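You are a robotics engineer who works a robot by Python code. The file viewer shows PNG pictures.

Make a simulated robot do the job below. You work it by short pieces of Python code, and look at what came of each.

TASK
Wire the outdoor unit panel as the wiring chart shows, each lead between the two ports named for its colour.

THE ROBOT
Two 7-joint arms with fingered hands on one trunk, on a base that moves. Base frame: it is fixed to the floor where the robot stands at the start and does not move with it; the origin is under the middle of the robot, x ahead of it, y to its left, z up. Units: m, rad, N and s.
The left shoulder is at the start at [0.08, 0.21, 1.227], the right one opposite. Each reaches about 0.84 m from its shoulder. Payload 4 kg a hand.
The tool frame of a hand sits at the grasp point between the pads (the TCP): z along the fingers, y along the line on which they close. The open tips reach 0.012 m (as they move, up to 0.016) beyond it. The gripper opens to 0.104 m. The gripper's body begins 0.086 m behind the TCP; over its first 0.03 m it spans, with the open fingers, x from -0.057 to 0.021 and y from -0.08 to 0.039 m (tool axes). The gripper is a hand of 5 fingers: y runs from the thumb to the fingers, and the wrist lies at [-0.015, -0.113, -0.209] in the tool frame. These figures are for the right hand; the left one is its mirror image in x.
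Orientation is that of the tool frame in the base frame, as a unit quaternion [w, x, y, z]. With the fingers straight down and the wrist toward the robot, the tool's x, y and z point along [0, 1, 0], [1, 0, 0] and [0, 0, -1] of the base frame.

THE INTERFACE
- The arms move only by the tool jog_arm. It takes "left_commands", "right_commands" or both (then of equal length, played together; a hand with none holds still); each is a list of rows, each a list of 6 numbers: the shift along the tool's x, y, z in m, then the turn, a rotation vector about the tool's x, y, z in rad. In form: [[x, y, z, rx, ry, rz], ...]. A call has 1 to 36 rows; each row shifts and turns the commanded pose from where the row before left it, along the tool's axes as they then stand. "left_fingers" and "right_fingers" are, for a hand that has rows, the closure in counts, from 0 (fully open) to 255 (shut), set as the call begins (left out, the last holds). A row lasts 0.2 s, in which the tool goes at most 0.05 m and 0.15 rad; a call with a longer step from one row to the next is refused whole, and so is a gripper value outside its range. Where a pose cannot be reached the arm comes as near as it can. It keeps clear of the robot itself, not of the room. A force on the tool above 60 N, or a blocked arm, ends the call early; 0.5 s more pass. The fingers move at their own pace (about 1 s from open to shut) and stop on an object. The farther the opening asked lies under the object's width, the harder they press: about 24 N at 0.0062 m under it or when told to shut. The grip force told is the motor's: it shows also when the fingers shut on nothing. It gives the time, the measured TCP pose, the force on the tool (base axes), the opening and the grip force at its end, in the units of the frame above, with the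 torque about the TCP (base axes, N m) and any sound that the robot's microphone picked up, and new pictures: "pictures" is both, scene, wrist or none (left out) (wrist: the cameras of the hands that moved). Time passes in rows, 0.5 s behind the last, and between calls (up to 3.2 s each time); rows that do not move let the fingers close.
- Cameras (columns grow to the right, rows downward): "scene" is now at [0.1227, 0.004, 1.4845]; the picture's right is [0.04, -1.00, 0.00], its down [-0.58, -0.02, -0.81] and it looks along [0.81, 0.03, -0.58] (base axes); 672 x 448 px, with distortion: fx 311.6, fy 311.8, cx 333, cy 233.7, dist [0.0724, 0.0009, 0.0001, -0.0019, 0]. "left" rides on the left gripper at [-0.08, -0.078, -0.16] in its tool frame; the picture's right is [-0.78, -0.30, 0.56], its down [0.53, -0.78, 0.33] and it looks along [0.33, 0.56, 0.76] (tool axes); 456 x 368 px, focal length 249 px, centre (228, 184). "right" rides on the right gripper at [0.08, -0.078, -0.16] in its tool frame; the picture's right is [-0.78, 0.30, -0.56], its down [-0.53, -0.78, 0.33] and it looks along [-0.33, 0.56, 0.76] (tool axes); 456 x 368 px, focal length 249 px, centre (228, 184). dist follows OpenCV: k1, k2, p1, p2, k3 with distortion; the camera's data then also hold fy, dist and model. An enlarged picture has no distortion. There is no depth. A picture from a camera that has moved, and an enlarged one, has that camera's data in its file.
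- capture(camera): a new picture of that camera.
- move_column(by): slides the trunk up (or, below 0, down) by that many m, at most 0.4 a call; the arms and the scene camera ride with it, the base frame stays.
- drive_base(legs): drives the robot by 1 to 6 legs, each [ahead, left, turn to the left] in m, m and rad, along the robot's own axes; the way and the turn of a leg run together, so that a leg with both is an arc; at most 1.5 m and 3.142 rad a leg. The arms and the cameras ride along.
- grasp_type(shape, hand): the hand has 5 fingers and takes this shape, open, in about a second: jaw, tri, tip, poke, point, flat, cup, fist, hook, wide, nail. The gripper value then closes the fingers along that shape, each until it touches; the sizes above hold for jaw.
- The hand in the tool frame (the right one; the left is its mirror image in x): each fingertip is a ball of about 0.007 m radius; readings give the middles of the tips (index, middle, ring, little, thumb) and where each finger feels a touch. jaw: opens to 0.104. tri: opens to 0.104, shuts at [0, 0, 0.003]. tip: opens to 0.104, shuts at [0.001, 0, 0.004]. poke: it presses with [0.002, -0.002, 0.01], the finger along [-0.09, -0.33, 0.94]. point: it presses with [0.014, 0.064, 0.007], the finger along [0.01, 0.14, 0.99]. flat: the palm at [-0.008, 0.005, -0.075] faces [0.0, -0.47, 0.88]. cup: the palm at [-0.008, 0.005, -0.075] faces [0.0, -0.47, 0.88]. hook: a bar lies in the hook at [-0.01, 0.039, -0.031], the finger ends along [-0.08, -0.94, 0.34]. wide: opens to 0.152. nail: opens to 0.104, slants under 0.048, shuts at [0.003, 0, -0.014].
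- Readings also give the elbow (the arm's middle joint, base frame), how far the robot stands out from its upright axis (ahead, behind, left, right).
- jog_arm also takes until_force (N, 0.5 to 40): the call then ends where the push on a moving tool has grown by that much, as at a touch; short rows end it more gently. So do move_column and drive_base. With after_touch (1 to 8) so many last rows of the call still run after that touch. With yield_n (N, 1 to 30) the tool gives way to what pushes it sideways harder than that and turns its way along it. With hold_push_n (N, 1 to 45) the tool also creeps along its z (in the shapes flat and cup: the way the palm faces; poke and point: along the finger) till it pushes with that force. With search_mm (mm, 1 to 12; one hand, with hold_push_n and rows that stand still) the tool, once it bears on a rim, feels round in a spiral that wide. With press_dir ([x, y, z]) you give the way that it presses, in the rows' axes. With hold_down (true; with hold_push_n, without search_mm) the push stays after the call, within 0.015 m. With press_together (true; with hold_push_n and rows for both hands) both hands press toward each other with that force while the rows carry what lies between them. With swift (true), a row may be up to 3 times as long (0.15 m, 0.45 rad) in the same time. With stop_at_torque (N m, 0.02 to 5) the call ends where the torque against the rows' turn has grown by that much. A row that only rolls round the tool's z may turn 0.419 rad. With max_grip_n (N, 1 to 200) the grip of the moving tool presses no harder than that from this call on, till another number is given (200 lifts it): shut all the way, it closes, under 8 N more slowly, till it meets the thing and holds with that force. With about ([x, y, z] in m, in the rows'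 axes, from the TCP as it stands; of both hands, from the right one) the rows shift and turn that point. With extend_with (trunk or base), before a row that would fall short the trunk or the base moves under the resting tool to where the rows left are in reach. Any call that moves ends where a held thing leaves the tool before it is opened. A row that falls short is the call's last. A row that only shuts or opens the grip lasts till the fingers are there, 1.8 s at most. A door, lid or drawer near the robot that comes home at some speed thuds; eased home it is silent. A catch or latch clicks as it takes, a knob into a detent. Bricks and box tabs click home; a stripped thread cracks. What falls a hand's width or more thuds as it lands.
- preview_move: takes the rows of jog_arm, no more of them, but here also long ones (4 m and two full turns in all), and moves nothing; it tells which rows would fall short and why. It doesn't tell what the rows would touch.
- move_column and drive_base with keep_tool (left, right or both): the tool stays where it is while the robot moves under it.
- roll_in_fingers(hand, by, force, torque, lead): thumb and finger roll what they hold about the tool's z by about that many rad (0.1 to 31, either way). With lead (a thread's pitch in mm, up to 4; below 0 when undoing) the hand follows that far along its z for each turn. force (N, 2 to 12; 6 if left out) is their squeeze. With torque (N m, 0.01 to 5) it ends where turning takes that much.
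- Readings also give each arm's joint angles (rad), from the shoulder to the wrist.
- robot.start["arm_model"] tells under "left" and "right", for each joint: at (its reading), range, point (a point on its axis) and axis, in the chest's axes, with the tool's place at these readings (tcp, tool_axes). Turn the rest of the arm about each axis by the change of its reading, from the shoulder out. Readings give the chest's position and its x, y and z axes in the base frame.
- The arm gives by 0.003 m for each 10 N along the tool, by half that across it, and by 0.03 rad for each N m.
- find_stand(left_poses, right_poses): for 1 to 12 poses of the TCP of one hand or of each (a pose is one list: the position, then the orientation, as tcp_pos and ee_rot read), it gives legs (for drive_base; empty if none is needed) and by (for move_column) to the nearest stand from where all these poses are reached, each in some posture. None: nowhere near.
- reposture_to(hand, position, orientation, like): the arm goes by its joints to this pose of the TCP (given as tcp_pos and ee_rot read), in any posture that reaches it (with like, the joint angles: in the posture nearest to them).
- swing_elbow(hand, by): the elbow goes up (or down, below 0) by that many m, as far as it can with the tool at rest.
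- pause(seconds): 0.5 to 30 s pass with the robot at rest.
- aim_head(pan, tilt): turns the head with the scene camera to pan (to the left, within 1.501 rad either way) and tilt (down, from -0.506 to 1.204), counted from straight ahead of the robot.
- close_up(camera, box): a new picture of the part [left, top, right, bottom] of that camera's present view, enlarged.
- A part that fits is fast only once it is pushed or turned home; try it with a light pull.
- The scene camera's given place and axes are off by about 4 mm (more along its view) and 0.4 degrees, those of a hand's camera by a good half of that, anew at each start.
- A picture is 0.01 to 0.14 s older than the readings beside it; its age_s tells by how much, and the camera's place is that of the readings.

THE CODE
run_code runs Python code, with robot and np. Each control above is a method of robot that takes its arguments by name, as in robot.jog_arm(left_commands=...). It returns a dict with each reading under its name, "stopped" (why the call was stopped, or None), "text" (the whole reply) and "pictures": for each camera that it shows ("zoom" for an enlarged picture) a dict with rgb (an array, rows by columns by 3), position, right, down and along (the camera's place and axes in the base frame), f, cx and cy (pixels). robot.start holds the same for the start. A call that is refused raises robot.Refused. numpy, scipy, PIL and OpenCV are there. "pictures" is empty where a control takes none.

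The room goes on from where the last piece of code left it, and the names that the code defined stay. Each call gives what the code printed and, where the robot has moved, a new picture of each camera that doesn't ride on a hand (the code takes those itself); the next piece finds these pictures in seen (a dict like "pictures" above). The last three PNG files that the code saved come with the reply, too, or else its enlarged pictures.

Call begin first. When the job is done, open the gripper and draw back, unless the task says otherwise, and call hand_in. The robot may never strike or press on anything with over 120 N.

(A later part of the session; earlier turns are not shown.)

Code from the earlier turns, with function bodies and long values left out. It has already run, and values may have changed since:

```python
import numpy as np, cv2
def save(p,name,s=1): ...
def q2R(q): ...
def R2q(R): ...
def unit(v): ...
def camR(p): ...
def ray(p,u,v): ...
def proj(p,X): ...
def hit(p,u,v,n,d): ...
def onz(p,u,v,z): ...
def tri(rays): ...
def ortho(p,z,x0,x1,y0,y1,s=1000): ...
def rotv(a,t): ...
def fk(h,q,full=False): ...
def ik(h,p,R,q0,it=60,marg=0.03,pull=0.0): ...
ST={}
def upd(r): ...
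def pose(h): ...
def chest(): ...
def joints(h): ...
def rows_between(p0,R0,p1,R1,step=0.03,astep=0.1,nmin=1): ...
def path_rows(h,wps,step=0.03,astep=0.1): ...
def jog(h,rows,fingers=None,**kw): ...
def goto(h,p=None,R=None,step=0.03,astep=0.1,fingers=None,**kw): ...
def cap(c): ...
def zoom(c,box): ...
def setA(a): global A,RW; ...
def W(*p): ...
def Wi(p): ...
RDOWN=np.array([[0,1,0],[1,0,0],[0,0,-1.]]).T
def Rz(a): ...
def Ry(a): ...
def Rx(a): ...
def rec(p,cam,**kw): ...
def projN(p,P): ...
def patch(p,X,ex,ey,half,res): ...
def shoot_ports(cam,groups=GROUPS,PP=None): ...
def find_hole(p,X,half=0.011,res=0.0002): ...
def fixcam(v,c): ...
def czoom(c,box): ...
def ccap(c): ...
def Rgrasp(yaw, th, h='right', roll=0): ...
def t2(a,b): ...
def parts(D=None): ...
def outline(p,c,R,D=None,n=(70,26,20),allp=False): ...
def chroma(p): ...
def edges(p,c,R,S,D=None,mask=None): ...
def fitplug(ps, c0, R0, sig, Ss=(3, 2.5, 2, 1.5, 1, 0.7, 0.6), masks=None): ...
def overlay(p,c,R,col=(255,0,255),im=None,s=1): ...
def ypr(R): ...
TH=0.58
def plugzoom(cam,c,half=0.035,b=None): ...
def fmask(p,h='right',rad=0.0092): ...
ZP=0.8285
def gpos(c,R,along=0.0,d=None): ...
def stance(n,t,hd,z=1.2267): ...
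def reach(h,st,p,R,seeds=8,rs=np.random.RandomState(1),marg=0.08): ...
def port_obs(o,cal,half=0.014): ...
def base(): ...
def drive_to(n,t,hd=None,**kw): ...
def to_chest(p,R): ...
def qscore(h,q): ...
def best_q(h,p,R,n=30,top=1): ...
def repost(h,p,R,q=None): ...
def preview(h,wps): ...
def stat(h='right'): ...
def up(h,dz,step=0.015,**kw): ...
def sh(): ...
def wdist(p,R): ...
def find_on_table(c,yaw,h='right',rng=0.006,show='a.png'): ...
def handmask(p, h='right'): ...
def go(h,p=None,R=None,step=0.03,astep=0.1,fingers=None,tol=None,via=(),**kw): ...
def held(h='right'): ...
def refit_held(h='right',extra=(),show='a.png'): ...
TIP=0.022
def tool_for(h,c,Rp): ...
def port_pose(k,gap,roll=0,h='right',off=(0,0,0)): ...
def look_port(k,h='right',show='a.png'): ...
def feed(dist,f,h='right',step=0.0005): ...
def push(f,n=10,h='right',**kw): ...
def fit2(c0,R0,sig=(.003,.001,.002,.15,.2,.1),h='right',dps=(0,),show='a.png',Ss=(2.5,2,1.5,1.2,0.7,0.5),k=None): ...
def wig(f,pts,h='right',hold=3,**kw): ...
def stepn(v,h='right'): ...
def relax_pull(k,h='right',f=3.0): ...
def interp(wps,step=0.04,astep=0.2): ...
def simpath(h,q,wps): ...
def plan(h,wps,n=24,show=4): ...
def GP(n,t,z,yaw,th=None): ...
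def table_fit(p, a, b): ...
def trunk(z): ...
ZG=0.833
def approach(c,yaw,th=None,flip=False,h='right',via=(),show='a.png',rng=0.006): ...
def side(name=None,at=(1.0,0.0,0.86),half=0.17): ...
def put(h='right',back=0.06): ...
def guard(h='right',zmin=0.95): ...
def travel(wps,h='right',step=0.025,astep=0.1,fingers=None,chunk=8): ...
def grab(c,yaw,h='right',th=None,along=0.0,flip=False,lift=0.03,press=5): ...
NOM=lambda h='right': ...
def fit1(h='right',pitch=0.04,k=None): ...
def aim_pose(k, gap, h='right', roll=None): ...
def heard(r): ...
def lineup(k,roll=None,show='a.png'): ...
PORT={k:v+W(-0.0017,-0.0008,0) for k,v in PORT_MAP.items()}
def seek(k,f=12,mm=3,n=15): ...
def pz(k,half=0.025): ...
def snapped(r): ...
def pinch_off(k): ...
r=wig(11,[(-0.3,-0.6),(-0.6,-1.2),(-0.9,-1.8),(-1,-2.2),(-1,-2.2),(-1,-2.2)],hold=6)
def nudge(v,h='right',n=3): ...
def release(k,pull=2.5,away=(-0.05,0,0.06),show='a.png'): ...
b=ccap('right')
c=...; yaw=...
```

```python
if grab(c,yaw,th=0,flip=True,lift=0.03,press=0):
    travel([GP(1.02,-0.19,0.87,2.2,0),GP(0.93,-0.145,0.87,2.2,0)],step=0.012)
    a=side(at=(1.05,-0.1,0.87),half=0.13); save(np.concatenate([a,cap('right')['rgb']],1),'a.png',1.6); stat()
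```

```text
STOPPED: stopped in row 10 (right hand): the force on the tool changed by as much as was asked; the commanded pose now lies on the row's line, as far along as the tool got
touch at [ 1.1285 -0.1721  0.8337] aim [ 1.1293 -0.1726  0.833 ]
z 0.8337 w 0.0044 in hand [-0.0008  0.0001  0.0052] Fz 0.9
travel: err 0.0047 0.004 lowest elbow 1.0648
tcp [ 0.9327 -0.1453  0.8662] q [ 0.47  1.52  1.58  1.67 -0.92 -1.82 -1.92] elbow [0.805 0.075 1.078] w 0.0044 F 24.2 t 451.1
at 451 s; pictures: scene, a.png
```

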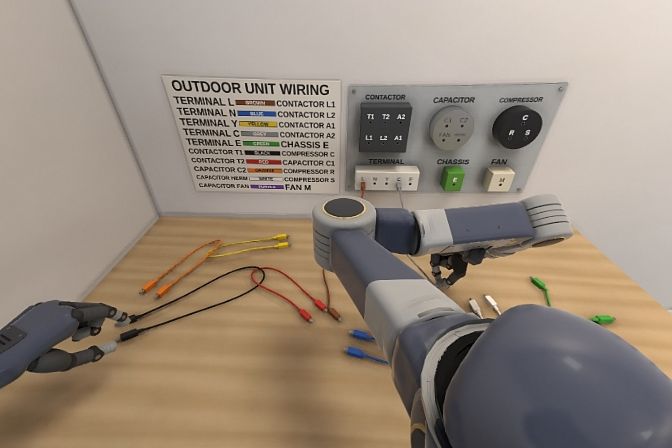

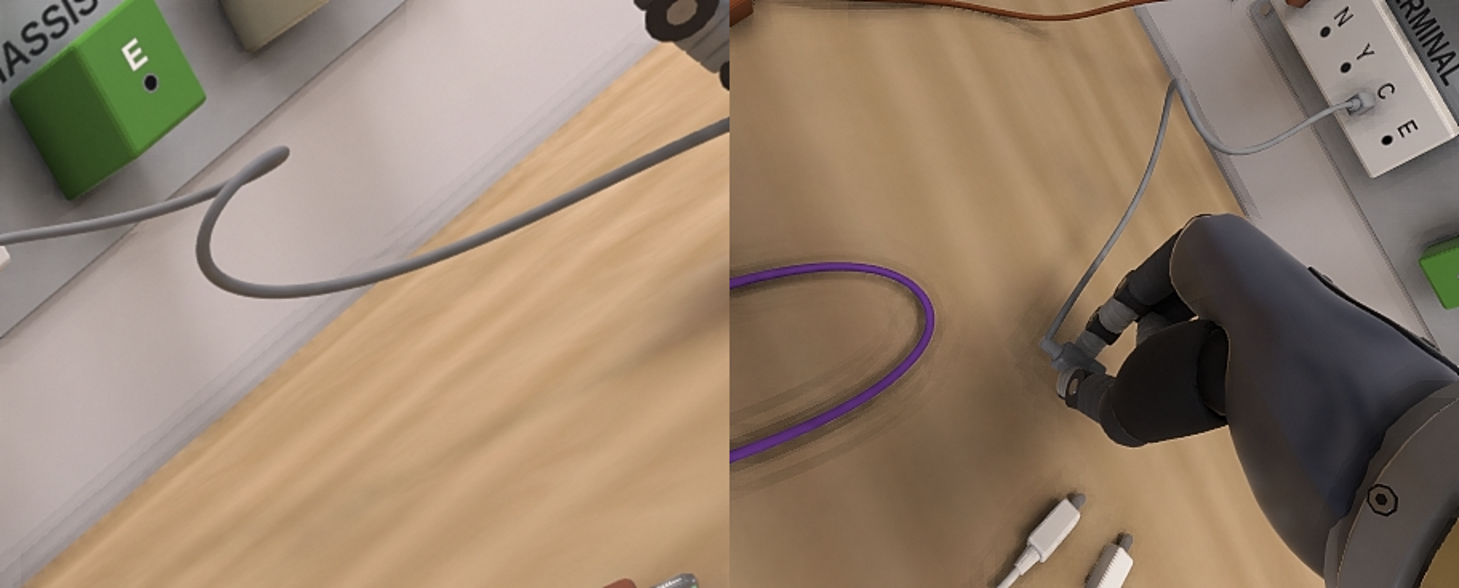

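```python
go('right',*GP(0.87,-0.145,0.88,2.0,0),step=0.008,until_force=2.0); upd(robot.pause(seconds=1)); a=side(at=(1.05,-0.1,0.87),half=0.13)
go('right',*GP(0.92,-0.14,0.86,1.9,0),step=0.01)
GREY_B=put(back=0.1)
b=ccap('right'); save(np.concatenate([a,b['rgb']],1),'a.png',1.6); stat()
```

```text
off target right 0.0031 0
STOPPED: stopped in row 13 (right hand): the force on the tool changed by as much as was asked; the commanded pose now lies on the row's line, as far along as the tool got
put at [ 0.9214 -0.1412  0.8285] yaw -1.24 z 0.8322
tcp [ 0.919  -0.1385  0.9328] q [ 0.33  1.74  1.5   1.84 -1.1  -1.69 -1.69] elbow [0.781 0.11  1.142] w 0.0241 F 0.1 t 464.8
at 465 s; pictures: scene, a.png
```

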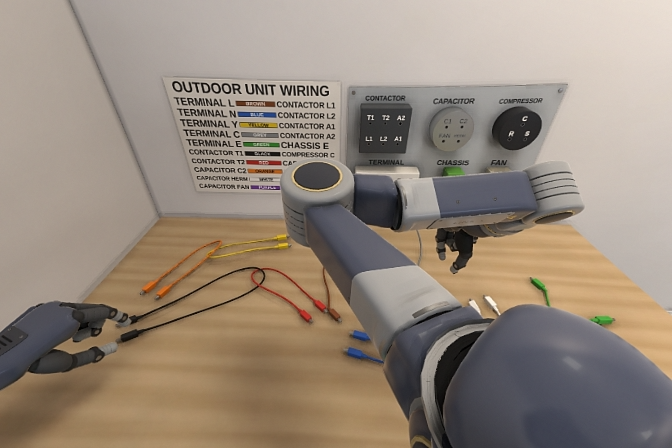

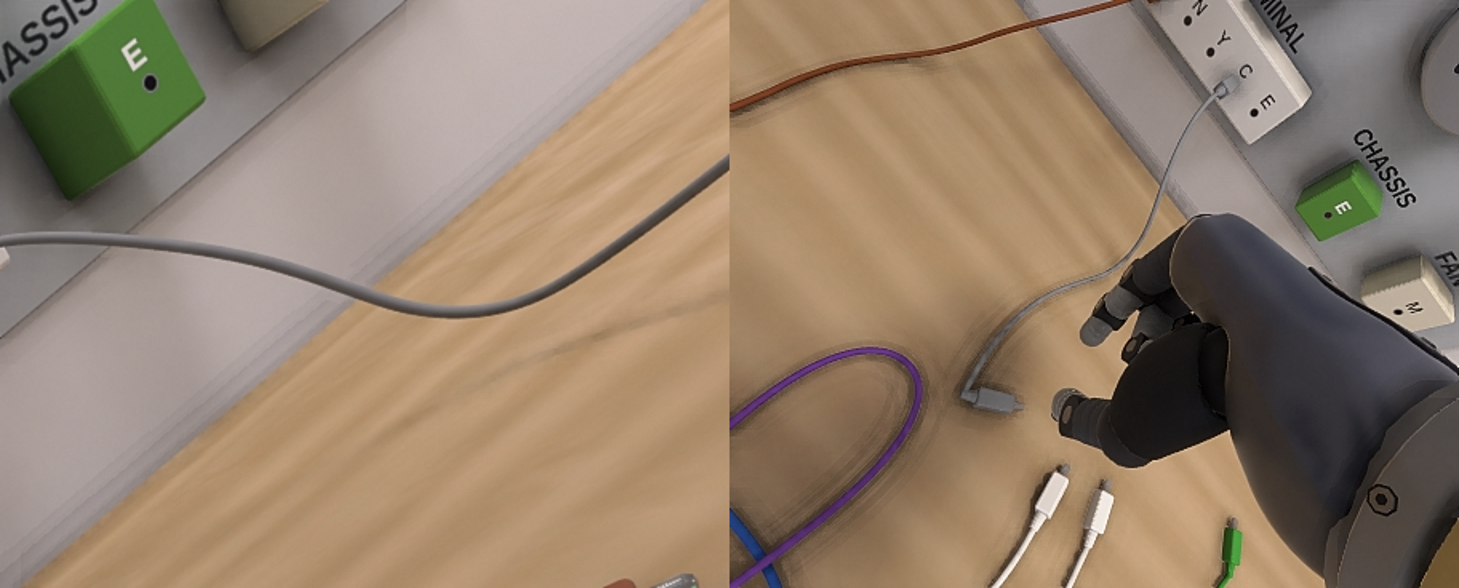

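```python
trunk(1.13)
cg=W(0.8797,-0.4485,ZP)
wps=[GP(0.92,-0.3,0.98,0.4,0.3),GP(0.9,-0.42,0.95,-0.6),GP(0.88,-0.44,0.92,-1.5),GP(0.88,-0.4485,ZG,-1.5),GP(0.95,-0.38,0.93,-0.8),GP(1.14,-0.224,0.965,0)]
pv_=preview('right',wps); print(pv_)
if 'every row' in pv_ and travel(wps[:3]):
    c,yaw,q=approach(cg,-1.5); stat()
```

```text
chest z 1.1286
every row is in reach
right fingertips at the last pose, as now bent (base frame): [[1.168, -0.035, 0.962], [1.129, -0.018, 1.001], [1.11, -0.019, 0.999], [1.097, -0.019, 0.997], [1.16, 0.004, 0.963]]
travel: err 0.0044 0.014 lowest elbow 1.0644
fit [ 0.8775 -0.4479  0.8285] yaw -1.478 q 0.59
fit [ 0.878  -0.4485  0.8285] yaw -1.478 q 0.46
tcp [ 0.8791 -0.4454  0.8491] q [ 0.93  1.26  1.35  0.78 -2.03 -1.48  2.41] elbow [ 0.808 -0.065  1.032] w 0.0241 F 0.1 t 477.7
at 478 s; pictures: scene, a.png
```

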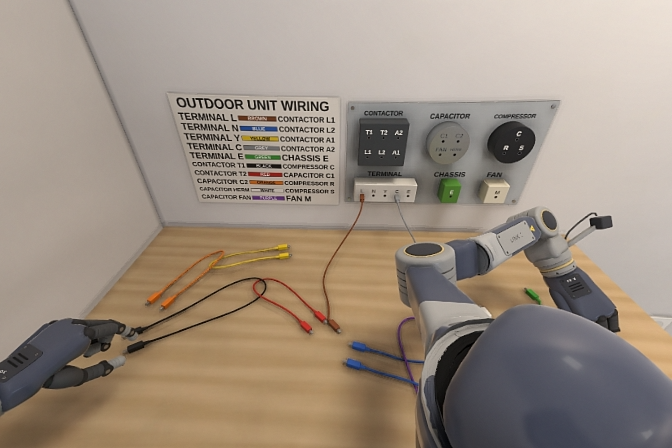

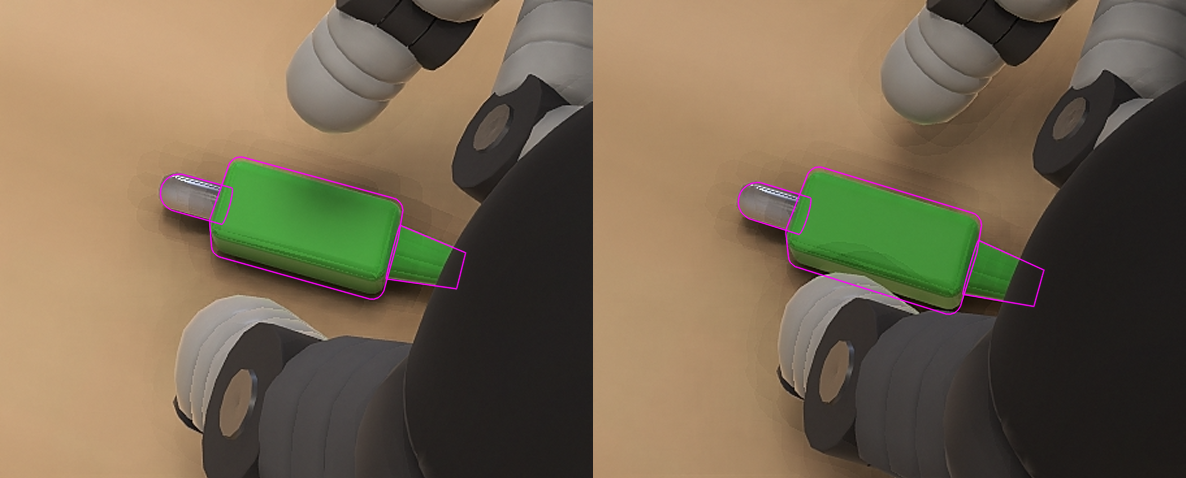

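```python
open('lib7.py','a').write('''
def drive_home(k):
    if seek(k): return True
    c,Rp=held(); depth=(Wi(c+Rp[:,0]*TIP)-Wi(PORT[k]))[0]
    if depth<0.003: print('not in the hole'); return False
    o=pinch_off(k); d=np.clip([0.8-o[1],1.0-o[2]],-2.5,2.5); print('pinch off',o.round(1))
    r=wig(11,[tuple(d*s) for s in (0.25,0.5,0.75,1,1,1)],hold=6)
    if snapped(r): return True
    r=wig(11,[(1.2*np.sin(a),1.2*np.cos(a)-1.2*(a<0.1)) for a in np.linspace(0,2*np.pi,11)]+[(0,0)],hold=3)
    return snapped(r)
''')
exec(open('lib7.py').read())
if grab(c,yaw,along=-0.002,lift=0.04,press=4):
    if travel([GP(0.95,-0.38,0.93,-0.8),aim_pose('chE',0.04)],step=0.015):
        lineup('chE'); stat()
```

```text
STOPPED: stopped in row 11 (right hand): the force on the tool changed by as much as was asked; the commanded pose now lies on the row's line, as far along as the tool got
touch at [ 0.8777 -0.443   0.8323] aim [ 0.8767 -0.4446  0.833 ]
z 0.8309 w 0.0082 in hand [0.0021 0.     0.0043] Fz 2.6
travel: err 0.0015 0.006 lowest elbow 1.0568
held [ 1.8 -0.7  4.6] yaw,pitch,roll in hand [-0.02   0.005 -0.057] q 0.51 w 0.0097 10.6
 tip-port [-13.    0.   -0.3] ypr [-0.015  0.01  -0.06 ]
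held [ 2.4 -0.6  5.5] yaw,pitch,roll in hand [-0.014  0.012 -0.078] q 0.48 w 0.0097 11.3
 tip-port [-1.5  0.5 -0.2] ypr [ 0.01   0.002 -0.083]
tcp [ 1.1779 -0.2256  0.9632] q [ 0.5   1.49  1.39  0.87 -1.73 -0.88  1.28] elbow [0.807 0.064 1.103] w 0.0097 F 11.3 t 496.8
at 497 s; pictures: scene, a.png
```

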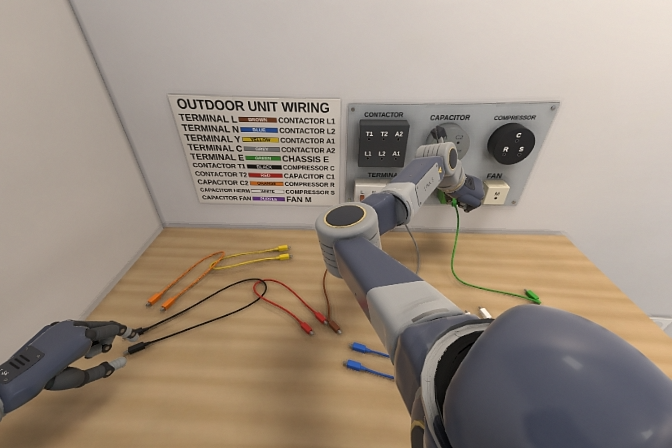

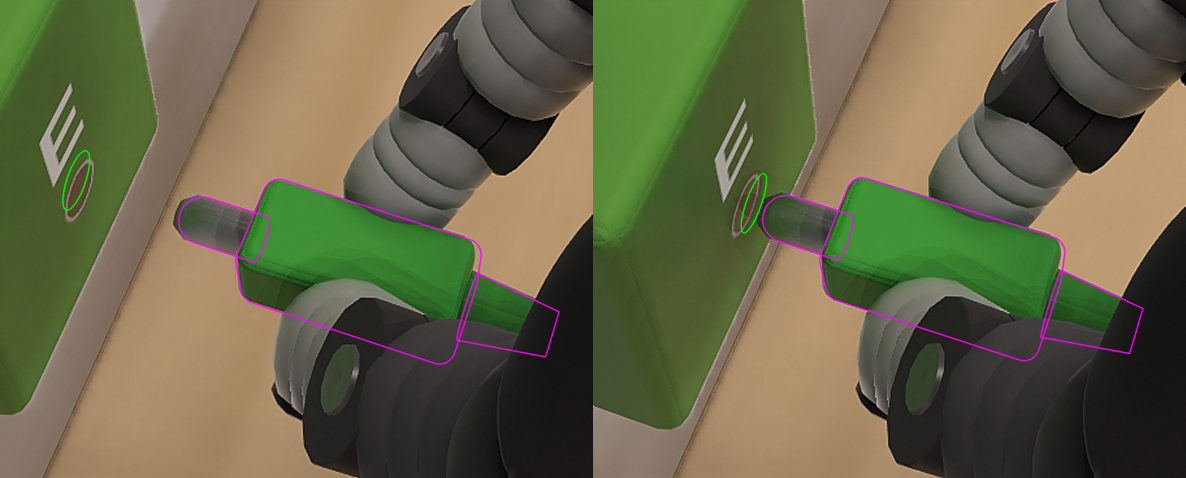

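```python
ok=drive_home('chE'); print(ok)
if ok: release('chE')
else: save(pz('chE'),'a.png',1.4)
```

```text
STOPPED: stopped in row 15 (right hand): it sank and bears again, or is held from two sides; the commanded pose is now the measured one
moved [11.4 -0.1  1.3] tip-port [ 9.8 -0.   1. ] F [-4.6  0.2  1.1] ['the right tool went since the first touch: [0.0058, 0.003, 0.0017]', 'stopped in row 15 (right hand): it sank and bears again, or is held from two sides; the commanded pose is now the measured one'] 500.8
pinch off [-14.9  -0.7   3.3]
moved [ 1.1526  1.3159 -1.8   ] F [-10.1146  -1.4228   3.6   ] [-10.4438  -0.4894   2.69  ] w 0.008 24.4
moved [ 4.1057 -0.336   1.4   ] F [-9.2929 -0.2504  3.3   ] [-9.4824 -0.2872  2.38  ] w 0.0074 23.6
False
at 507 s; pictures: scene, a.png
```

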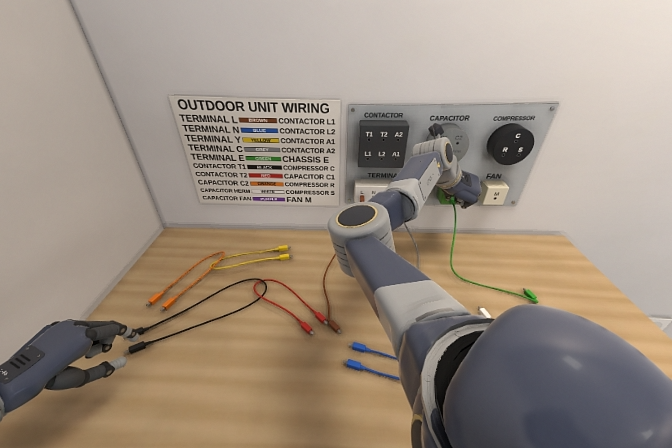

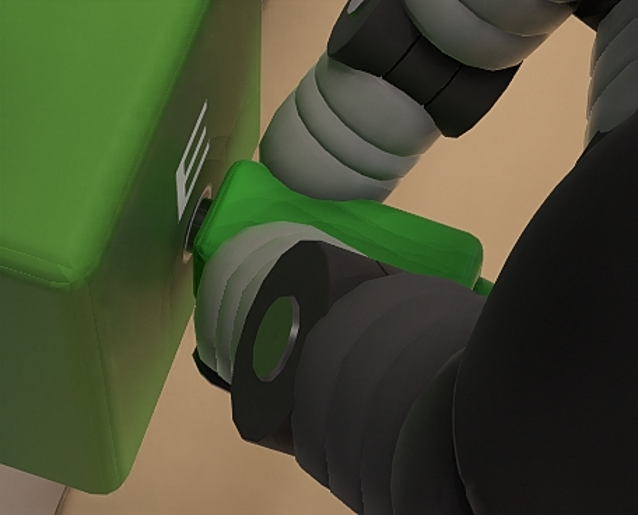

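```python
open('lib7.py','a').write('''
def relax():
    F=Wi(ST['right_wrist_force'])
    for i in range(4):
        if F[0]>-1.2: break
        F,r=nudge((max(F[0]/1900,-0.004),0,0),n=2)
def regrip(k,roll=0,f=13,back=0.0205,show='a.png'):
    relax(); jog('right',[[0.]*6]*3,fingers=208)
    Rg=Rgrasp(0,TH+0.03,'right',roll); g=PORT[k]+W(-back,0,0)-Rg@[0.0005,-0.001,0.003]
    go('right',g,Rg,step=0.004,tol=0.001); a=pz(k)['rgb']
    jog('right',[[0.]*6]*3,fingers=255,max_grip_n=200); print('pinch off',pinch_off(k).round(1))
    r=wig(f,[(0,0)]*8,hold=4); ok=snapped(r)
    if show: save(np.concatenate([a,pz(k)['rgb']],1),show,1.3)
    return ok
''')
exec(open('lib7.py').read())
ok=regrip('chE',show='b.png'); print(ok)
if ok: release('chE')
```

```text
pinch off [-19.9  -1.5   0.7]
moved [ 2.5774 -1.4823  1.1   ] F [-11.9854   0.0333   0.3   ] [-10.7267  -0.1435   0.84  ] w 0.0073 24.1
False
at 516 s; pictures: scene, b.png
```

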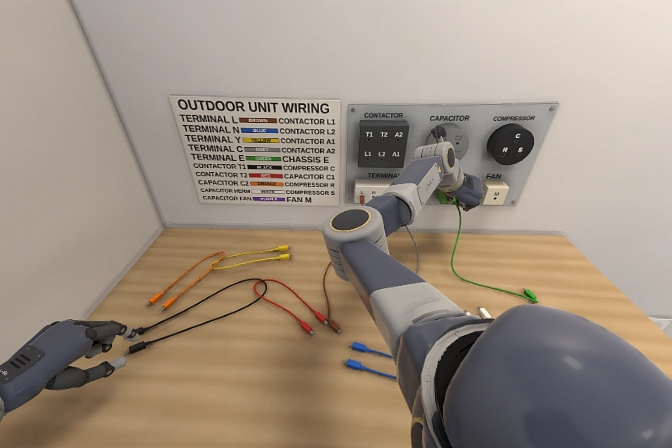

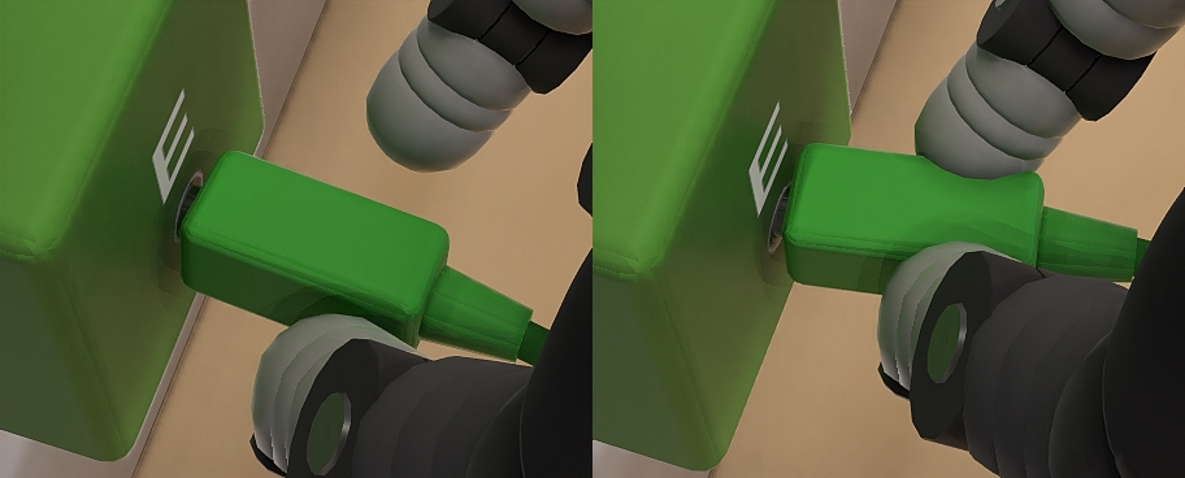

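```python
r=wig(10,[(0.5*i,0) for i in range(1,8)],hold=4); ok=snapped(r); print(ok,pinch_off('chE'))
save(np.concatenate([pz('chE')['rgb'],plugzoom('left',PORT['chE'],0.04)['rgb']],1),'b.png',1.3)
```

```text
moved [-1.5138  2.3062  0.3   ] F [-9.8655 -0.0452 -0.1   ] [-9.8625 -0.4217 -0.01  ] w 0.0072 23.8
False [-18.1476   0.4703   2.5981]
at 518 s; pictures: scene, b.png
```

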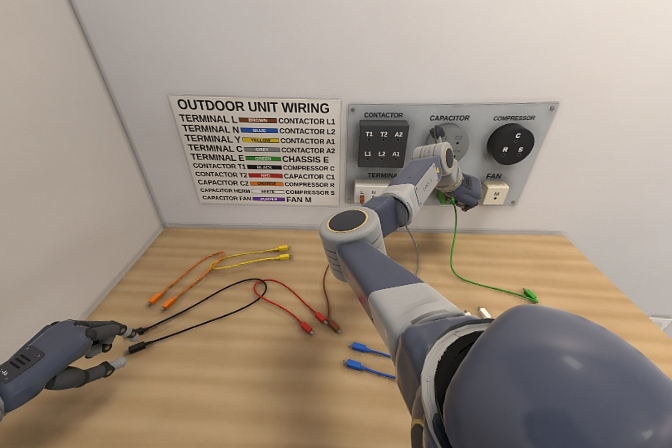

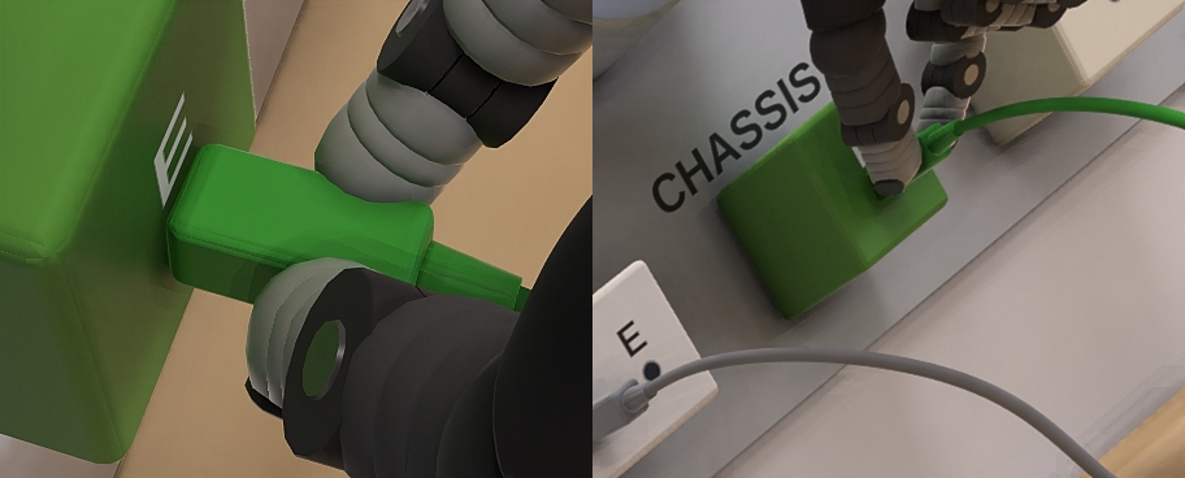

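```python
r=wig(13,[(0,-0.4),(0,-0.8),(0.2,-1.2),(0.3,-1.6),(0.3,-2.0)],hold=6); ok=snapped(r); print(ok,pinch_off('chE'))
save(np.concatenate([pz('chE')['rgb'],plugzoom('left',PORT['chE'],0.04)['rgb']],1),'b.png',1.3)
```

```text
moved [ 0.5276  0.1078 -0.4   ] F [-13.318   -0.0306   3.5   ] [-12.9441  -0.0982   1.98  ] w 0.0071 23.7
False [-17.9973  -0.1246   2.1237]
at 520 s; pictures: scene, b.png
```

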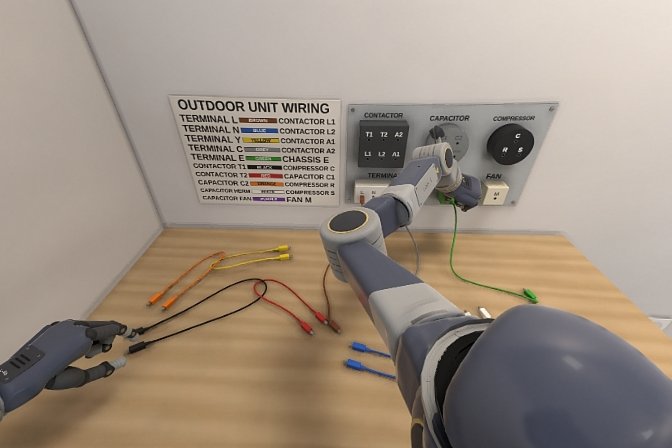

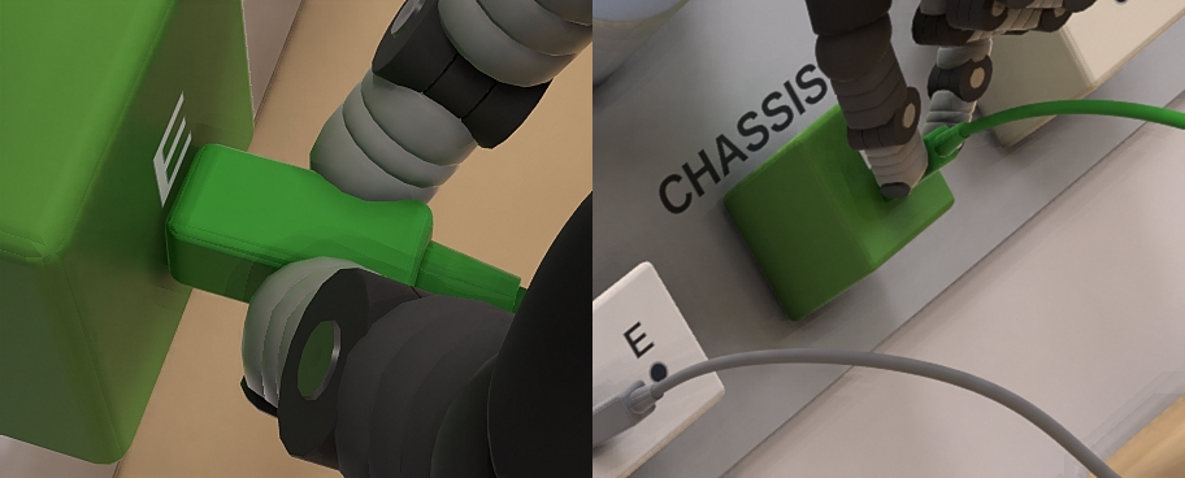

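```python
print(heard(r))
F=Wi(ST['right_wrist_force']); ims=[]
for i in range(9):
    d=np.clip((F[0]-4.3)/2200,-0.003,-0.0007); F,r=nudge((d,0,0)); print(F.round(1),pinch_off('chE').round(1),heard(r))
    if F[0]>3.7: break
save(pz('chE',0.02),'b.png',1.3)
```

```text
[]
[-7.4 -0.9  1.4] [-18.8   0.    2.4] []
[-2.2 -1.6  2.3] [-19.    1.4   1.6] []
[ 1.6 -2.5  1.6] [-20.9   2.7   1.2] []
[ 3.6 -2.9  1.3] [-21.1   2.9   1.2] []
[ 4.4 -2.9  1.3] [-21.1   2.9   1.3] []
at 525 s; pictures: scene, b.png
```

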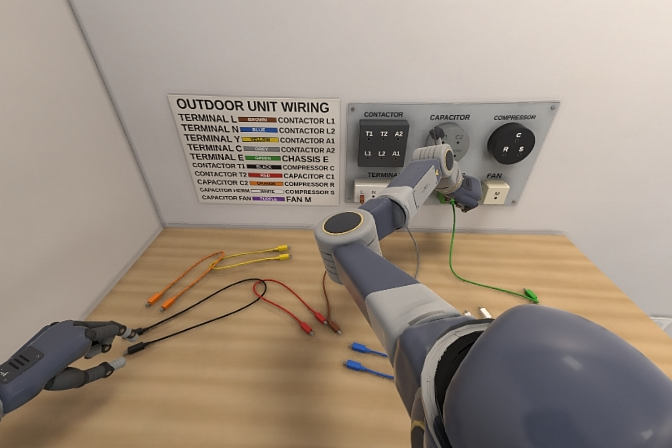

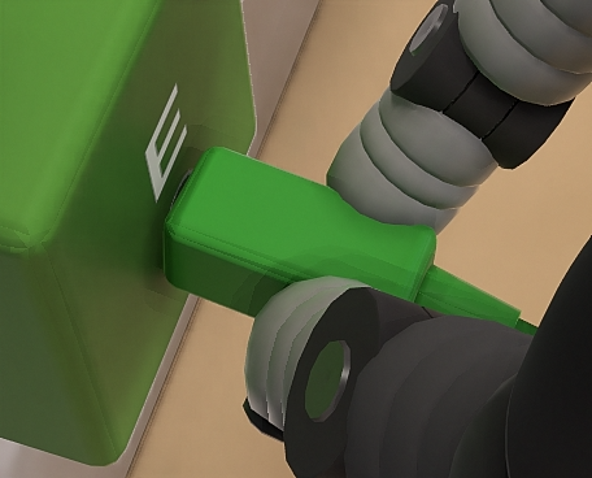

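```python
nudge((0.002,-0.002,0)); jog('right',[[0.]*6]*3,fingers=205)
p,R=pose('right'); go('right',p+W(-0.02,0.008,0.03),step=0.006)
def fit_seated(k,show='a.png'):
    b=pz(k); bl=plugzoom('left',PORT[k]+W(-0.012,0,0),0.03); best=None
    for ro in (0,-0.25,0.25):
        f=fitplug([b,bl],PORT[k]+W(-0.0135,0,0),RW@Rx(ro),[.003,.002,.002,.2,.2,.2],masks=[fmask(b)|handmask(b),None],Ss=(2.5,2,1.5,1.2,0.7,0.5))
        if best is None or f[2]>best[2]: best=f
    c,R,q=best; print(k,((Wi(c)-Wi(PORT[k]))*1000).round(1),ypr(R).round(3),q)
    if show: save(np.concatenate([overlay(b,c,R,s=1.5),overlay(bl,c,R,s=1.5)],1),show)
    return c,R
fit_seated('chE')
save(plugzoom('right',PORT['C'],0.025),'b.png',1.3)
```

```text
chE [-12.1   1.1  -0.5] [-0.063  0.03  -0.001] 0.5570469798657718
at 530 s; pictures: scene, a.png, b.png
```

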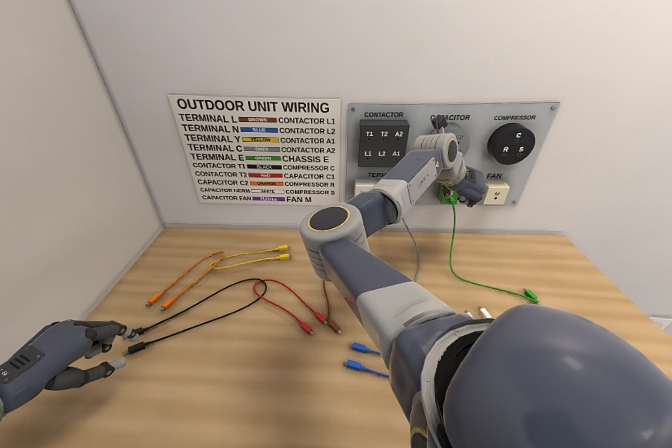

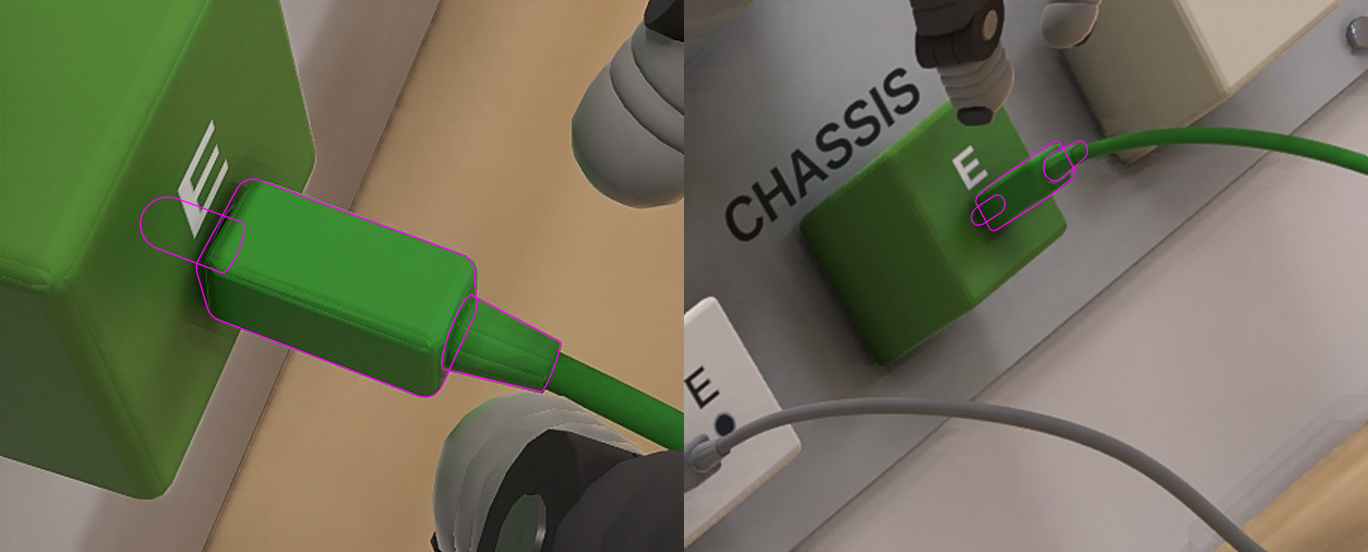

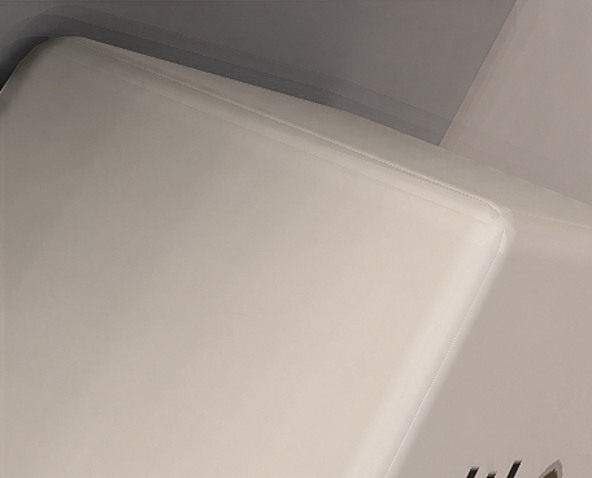

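```python
open('lib7.py','a').write('''
SOUNDS=[]
_upd0=upd
def upd(r):
    for l in r.get('text','').split('\\n'):
        if 'heard' in l: SOUNDS.append((r.get('clock'),l)); print('>>',r.get('clock'),l)
    for k,v in r.items():
        if k not in ('pictures','text'): ST[k]=v
    if r.get('stopped') and 'as much as was asked' not in r['stopped']: print('STOPPED:',r['stopped'])
    return r
def axis_step(k,dn,aim=(0.5,0.5),ff=0.3):
    o=pinch_off(k); dt=np.clip(0.5*(aim[0]-o[1]),-1,1)+ff*dn; dz=np.clip(0.5*(aim[1]-o[2]),-1,1)
    F,r=nudge((dn/1000,dt/1000,dz/1000)); print('  step',dn,'pinch',pinch_off(k).round(1),'F',F.round(1),'g',ST['right_gripper_force']); return F,r
''')
exec(open('lib7.py').read().split('SOUNDS=[]')[1].join(['SOUNDS=[]','']))
Rg=Rgrasp(0,TH+0.03); g=PORT['chE']+W(-0.018,0.0008,0)-Rg@[0.0005,-0.001,0.003]
go('right',g+W(-0.003,0,0.012),Rg,step=0.006,tol=0.001); go('right',g,Rg,step=0.004,tol=0.001)
jog('right',[[0.]*6]*3,fingers=255); print(pinch_off('chE')); ims=[pz('chE',0.02)['rgb'][80:300,80:400]]
for i in range(5):
    F,r=axis_step('chE',-1.0); ims.append(pz('chE',0.02)['rgb'][80:300,80:400])
    if F[0]>5: break
while len(ims)<6: ims.append(ims[0]*0)
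save(np.concatenate([np.concatenate(ims[:3],1),np.concatenate(ims[3:],1)],0),'a.png',1.5)
```

```text
[-19.9832   0.3935   0.4872]
  step -1.0 pinch [-20.3   0.4   1. ] F [ 0.7 -0.7  0.1] g 23.9
  step -1.0 pinch [-21.1   0.4   1.3] F [ 5.  -1.1  0.3] g 24.1
  step -1.0 pinch [-20.5   1.5   1.1] F [ 5.1 -0.7  0.1] g 24.1
at 540 s; pictures: scene, a.png
```

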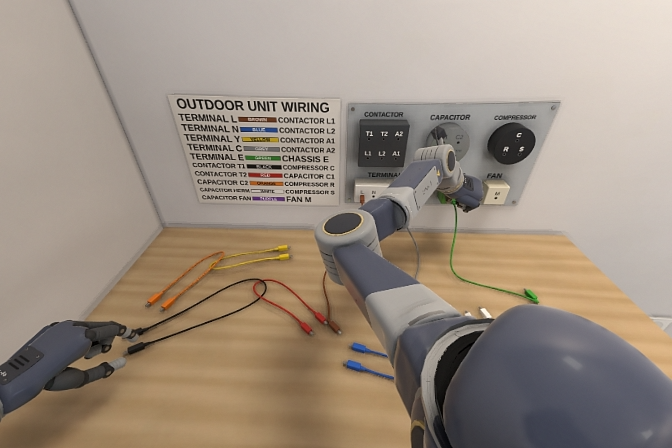

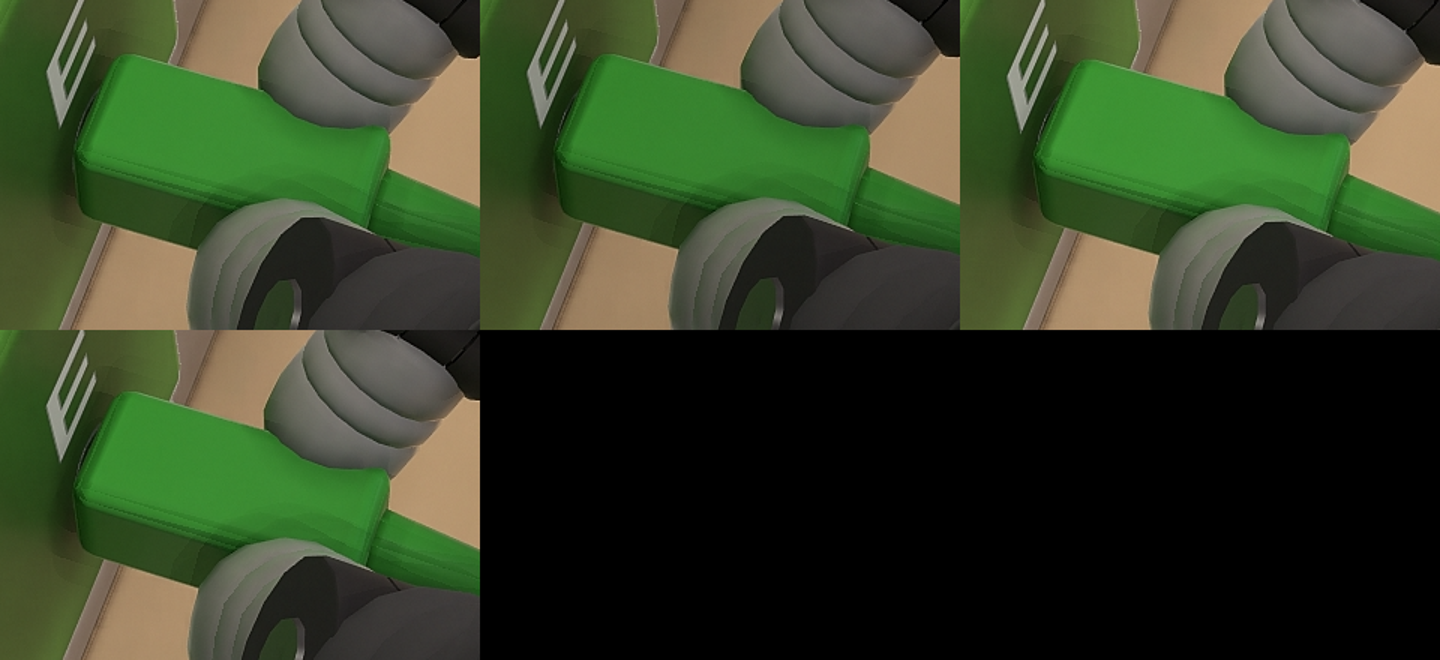

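```python
ims=[]
for i in range(6):
    F,r=axis_step('chE',-1.0); ims.append(pz('chE',0.02)['rgb'][80:300,80:400])
    if F[0]>11 or pinch_off('chE')[0]<-23.8: break
while len(ims)<6: ims.append(ims[0]*0)
save(np.concatenate([np.concatenate(ims[:3],1),np.concatenate(ims[3:],1)],0),'a.png',1.5)
```

```text
step -1.0 pinch [-20.9   1.4   0.7] F [ 7.2 -0.7 -0.2] g 23.9
  step -1.0 pinch [-21.6   2.3   0.7] F [8.2 0.  0. ] g 23.7
  step -1.0 pinch [-21.8   2.3   0.9] F [ 9.2 -0.1  0.2] g 24.4
  step -1.0 pinch [-21.6   0.5   1.3] F [ 8.4  1.2 -0.4] g 23.9
  step -1.0 pinch [-24.1  -0.3   0.8] F [9.2 1.4 0.2] g 24.3
at 544 s; pictures: scene, a.png
```

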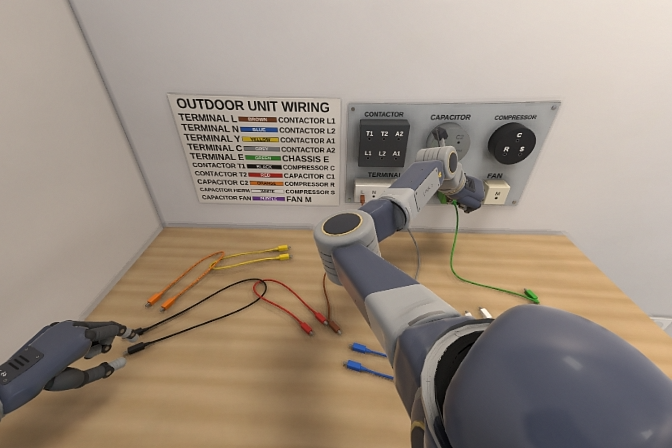

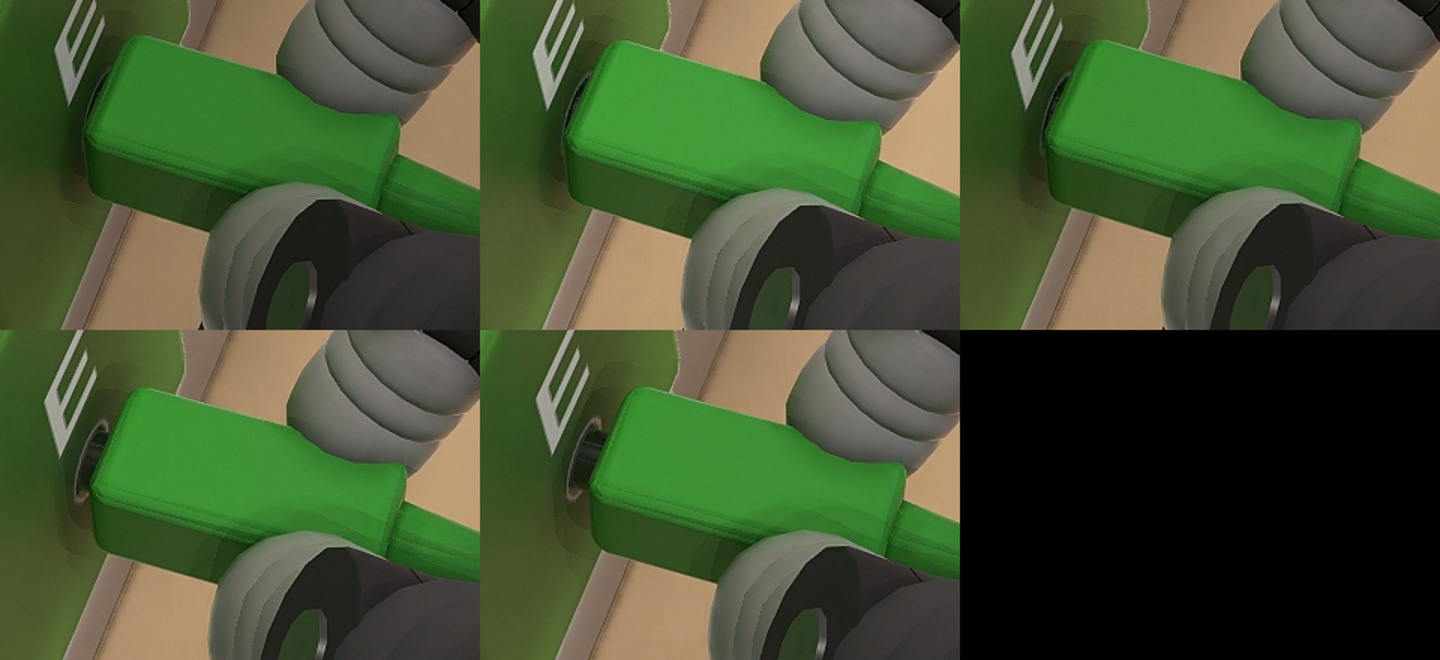

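```python
ims=[]
for dn in (3,3,2,2,2,1.5,1.5,1.5,1.5,1.5):
    F,r=axis_step('chE',dn); ims.append(pz('chE',0.02)['rgb'][80:300,80:400])
    if F[0]<-14.5: break
ims=ims[-6:]
save(np.concatenate([np.concatenate(ims[:3],1),np.concatenate(ims[3:],1)],0),'a.png',1.5)
```

```text
step 3 pinch [-23.7  -0.4   0.7] F [ 5.4  1.1 -0.2] g 24.0
  step 3 pinch [-22.4   0.7   0.7] F [-0.2  2.4  0.4] g 24.1
  step 2 pinch [-22.2   0.4   0.6] F [-2.2  0.4  0.8] g 23.9
  step 2 pinch [-22.4   0.3   0.5] F [-4.1 -0.1  0.6] g 24.2
  step 2 pinch [-20.9  -1.6   0.4] F [-8.1  0.1  0.9] g 23.9
  step 1.5 pinch [-20.8  -1.7   0.7] F [-9.7 -0.4  1. ] g 24.3
  step 1.5 pinch [-20.4   0.3   0.9] F [-10.5  -1.8   1.6] g 23.8
  step 1.5 pinch [-19.7  -0.6   0.9] F [-11.3  -1.8   1.9] g 23.8
  step 1.5 pinch [-18.2   1.9   1.5] F [-14.4  -1.4   2.2] g 23.9
  step 1.5 pinch [-17.4   1.   -0.4] F [-15.9   0.1   3.2] g 24.5
at 553 s; pictures: scene, a.png
```

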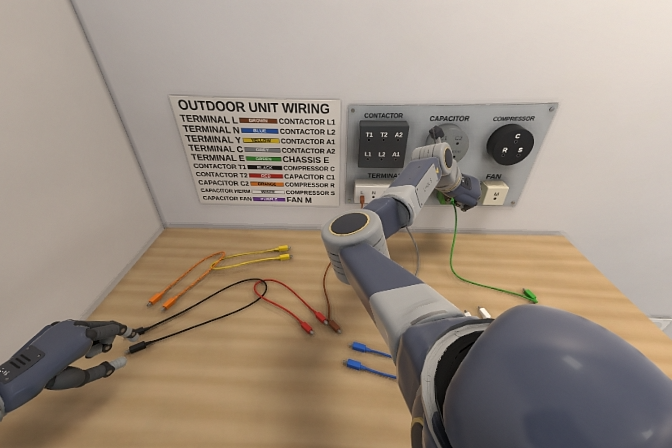

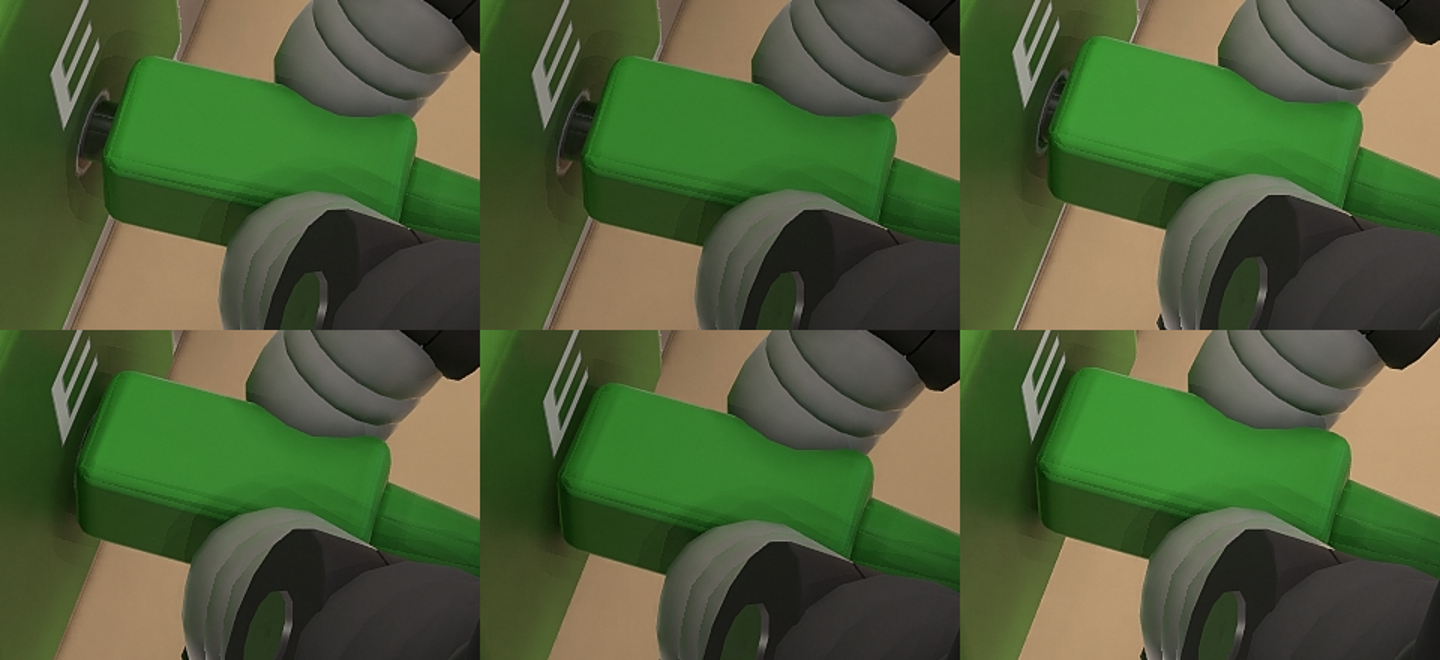

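```python
for dn in (-3,-3,-3,-3,-2,-2,-1.5,-1.5,-1.5,-1.5):
    F,r=axis_step('chE',dn)
    if pinch_off('chE')[0]<-25.5: break
a=pz('chE',0.02)['rgb']
for dn in (2,2): F,r=axis_step('chE',dn)
r=wig(14,[(0.45*i,0) for i in range(1,8)],hold=8); print(pinch_off('chE'))
save(np.concatenate([a,pz('chE',0.02)['rgb']],1),'a.png',1.4)
```

```text
step -3 pinch [-17.5   1.2   0.2] F [-10.9   0.2   3.6] g 24.5
  step -3 pinch [-19.    0.    0.7] F [-7.4  0.8  3. ] g 23.8
  step -3 pinch [-18.4  -0.2   0.8] F [-3.5  1.1  1.7] g 24.1
  step -3 pinch [-20.8   0.3  -0.7] F [2.4 1.1 2. ] g 24.5
  step -2 pinch [-20.1   0.7   0.2] F [5.5 0.8 1.9] g 24.1
  step -2 pinch [-20.6   3.   -1. ] F [7.2 1.5 0.8] g 23.9
  step -1.5 pinch [-20.1   1.8   0.7] F [10.   1.5  0.2] g 23.8
  step -1.5 pinch [-21.8  -0.3   0.6] F [10.4  2.   0.7] g 24.1
>> 562.0 heard: pop
  step -1.5 pinch [-31.5  -3.3  -1.8] F [ 3.9  0.6 -0.2] g 23.9
  step 2 pinch [-27.6  -0.6  -0.6] F [-0.3  0.1 -0.3] g 24.1
  step 2 pinch [-27.   -1.2   0.2] F [-2.6 -0.5 -0.1] g 24.0
moved [6.8411 1.3034 1.7   ] F [-13.8896  -0.9434   0.6   ] [-13.162   -1.3596   0.14  ] w 0.008 24.5
[-20.6114   0.3012   2.2637]
at 567 s; pictures: scene, a.png
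```

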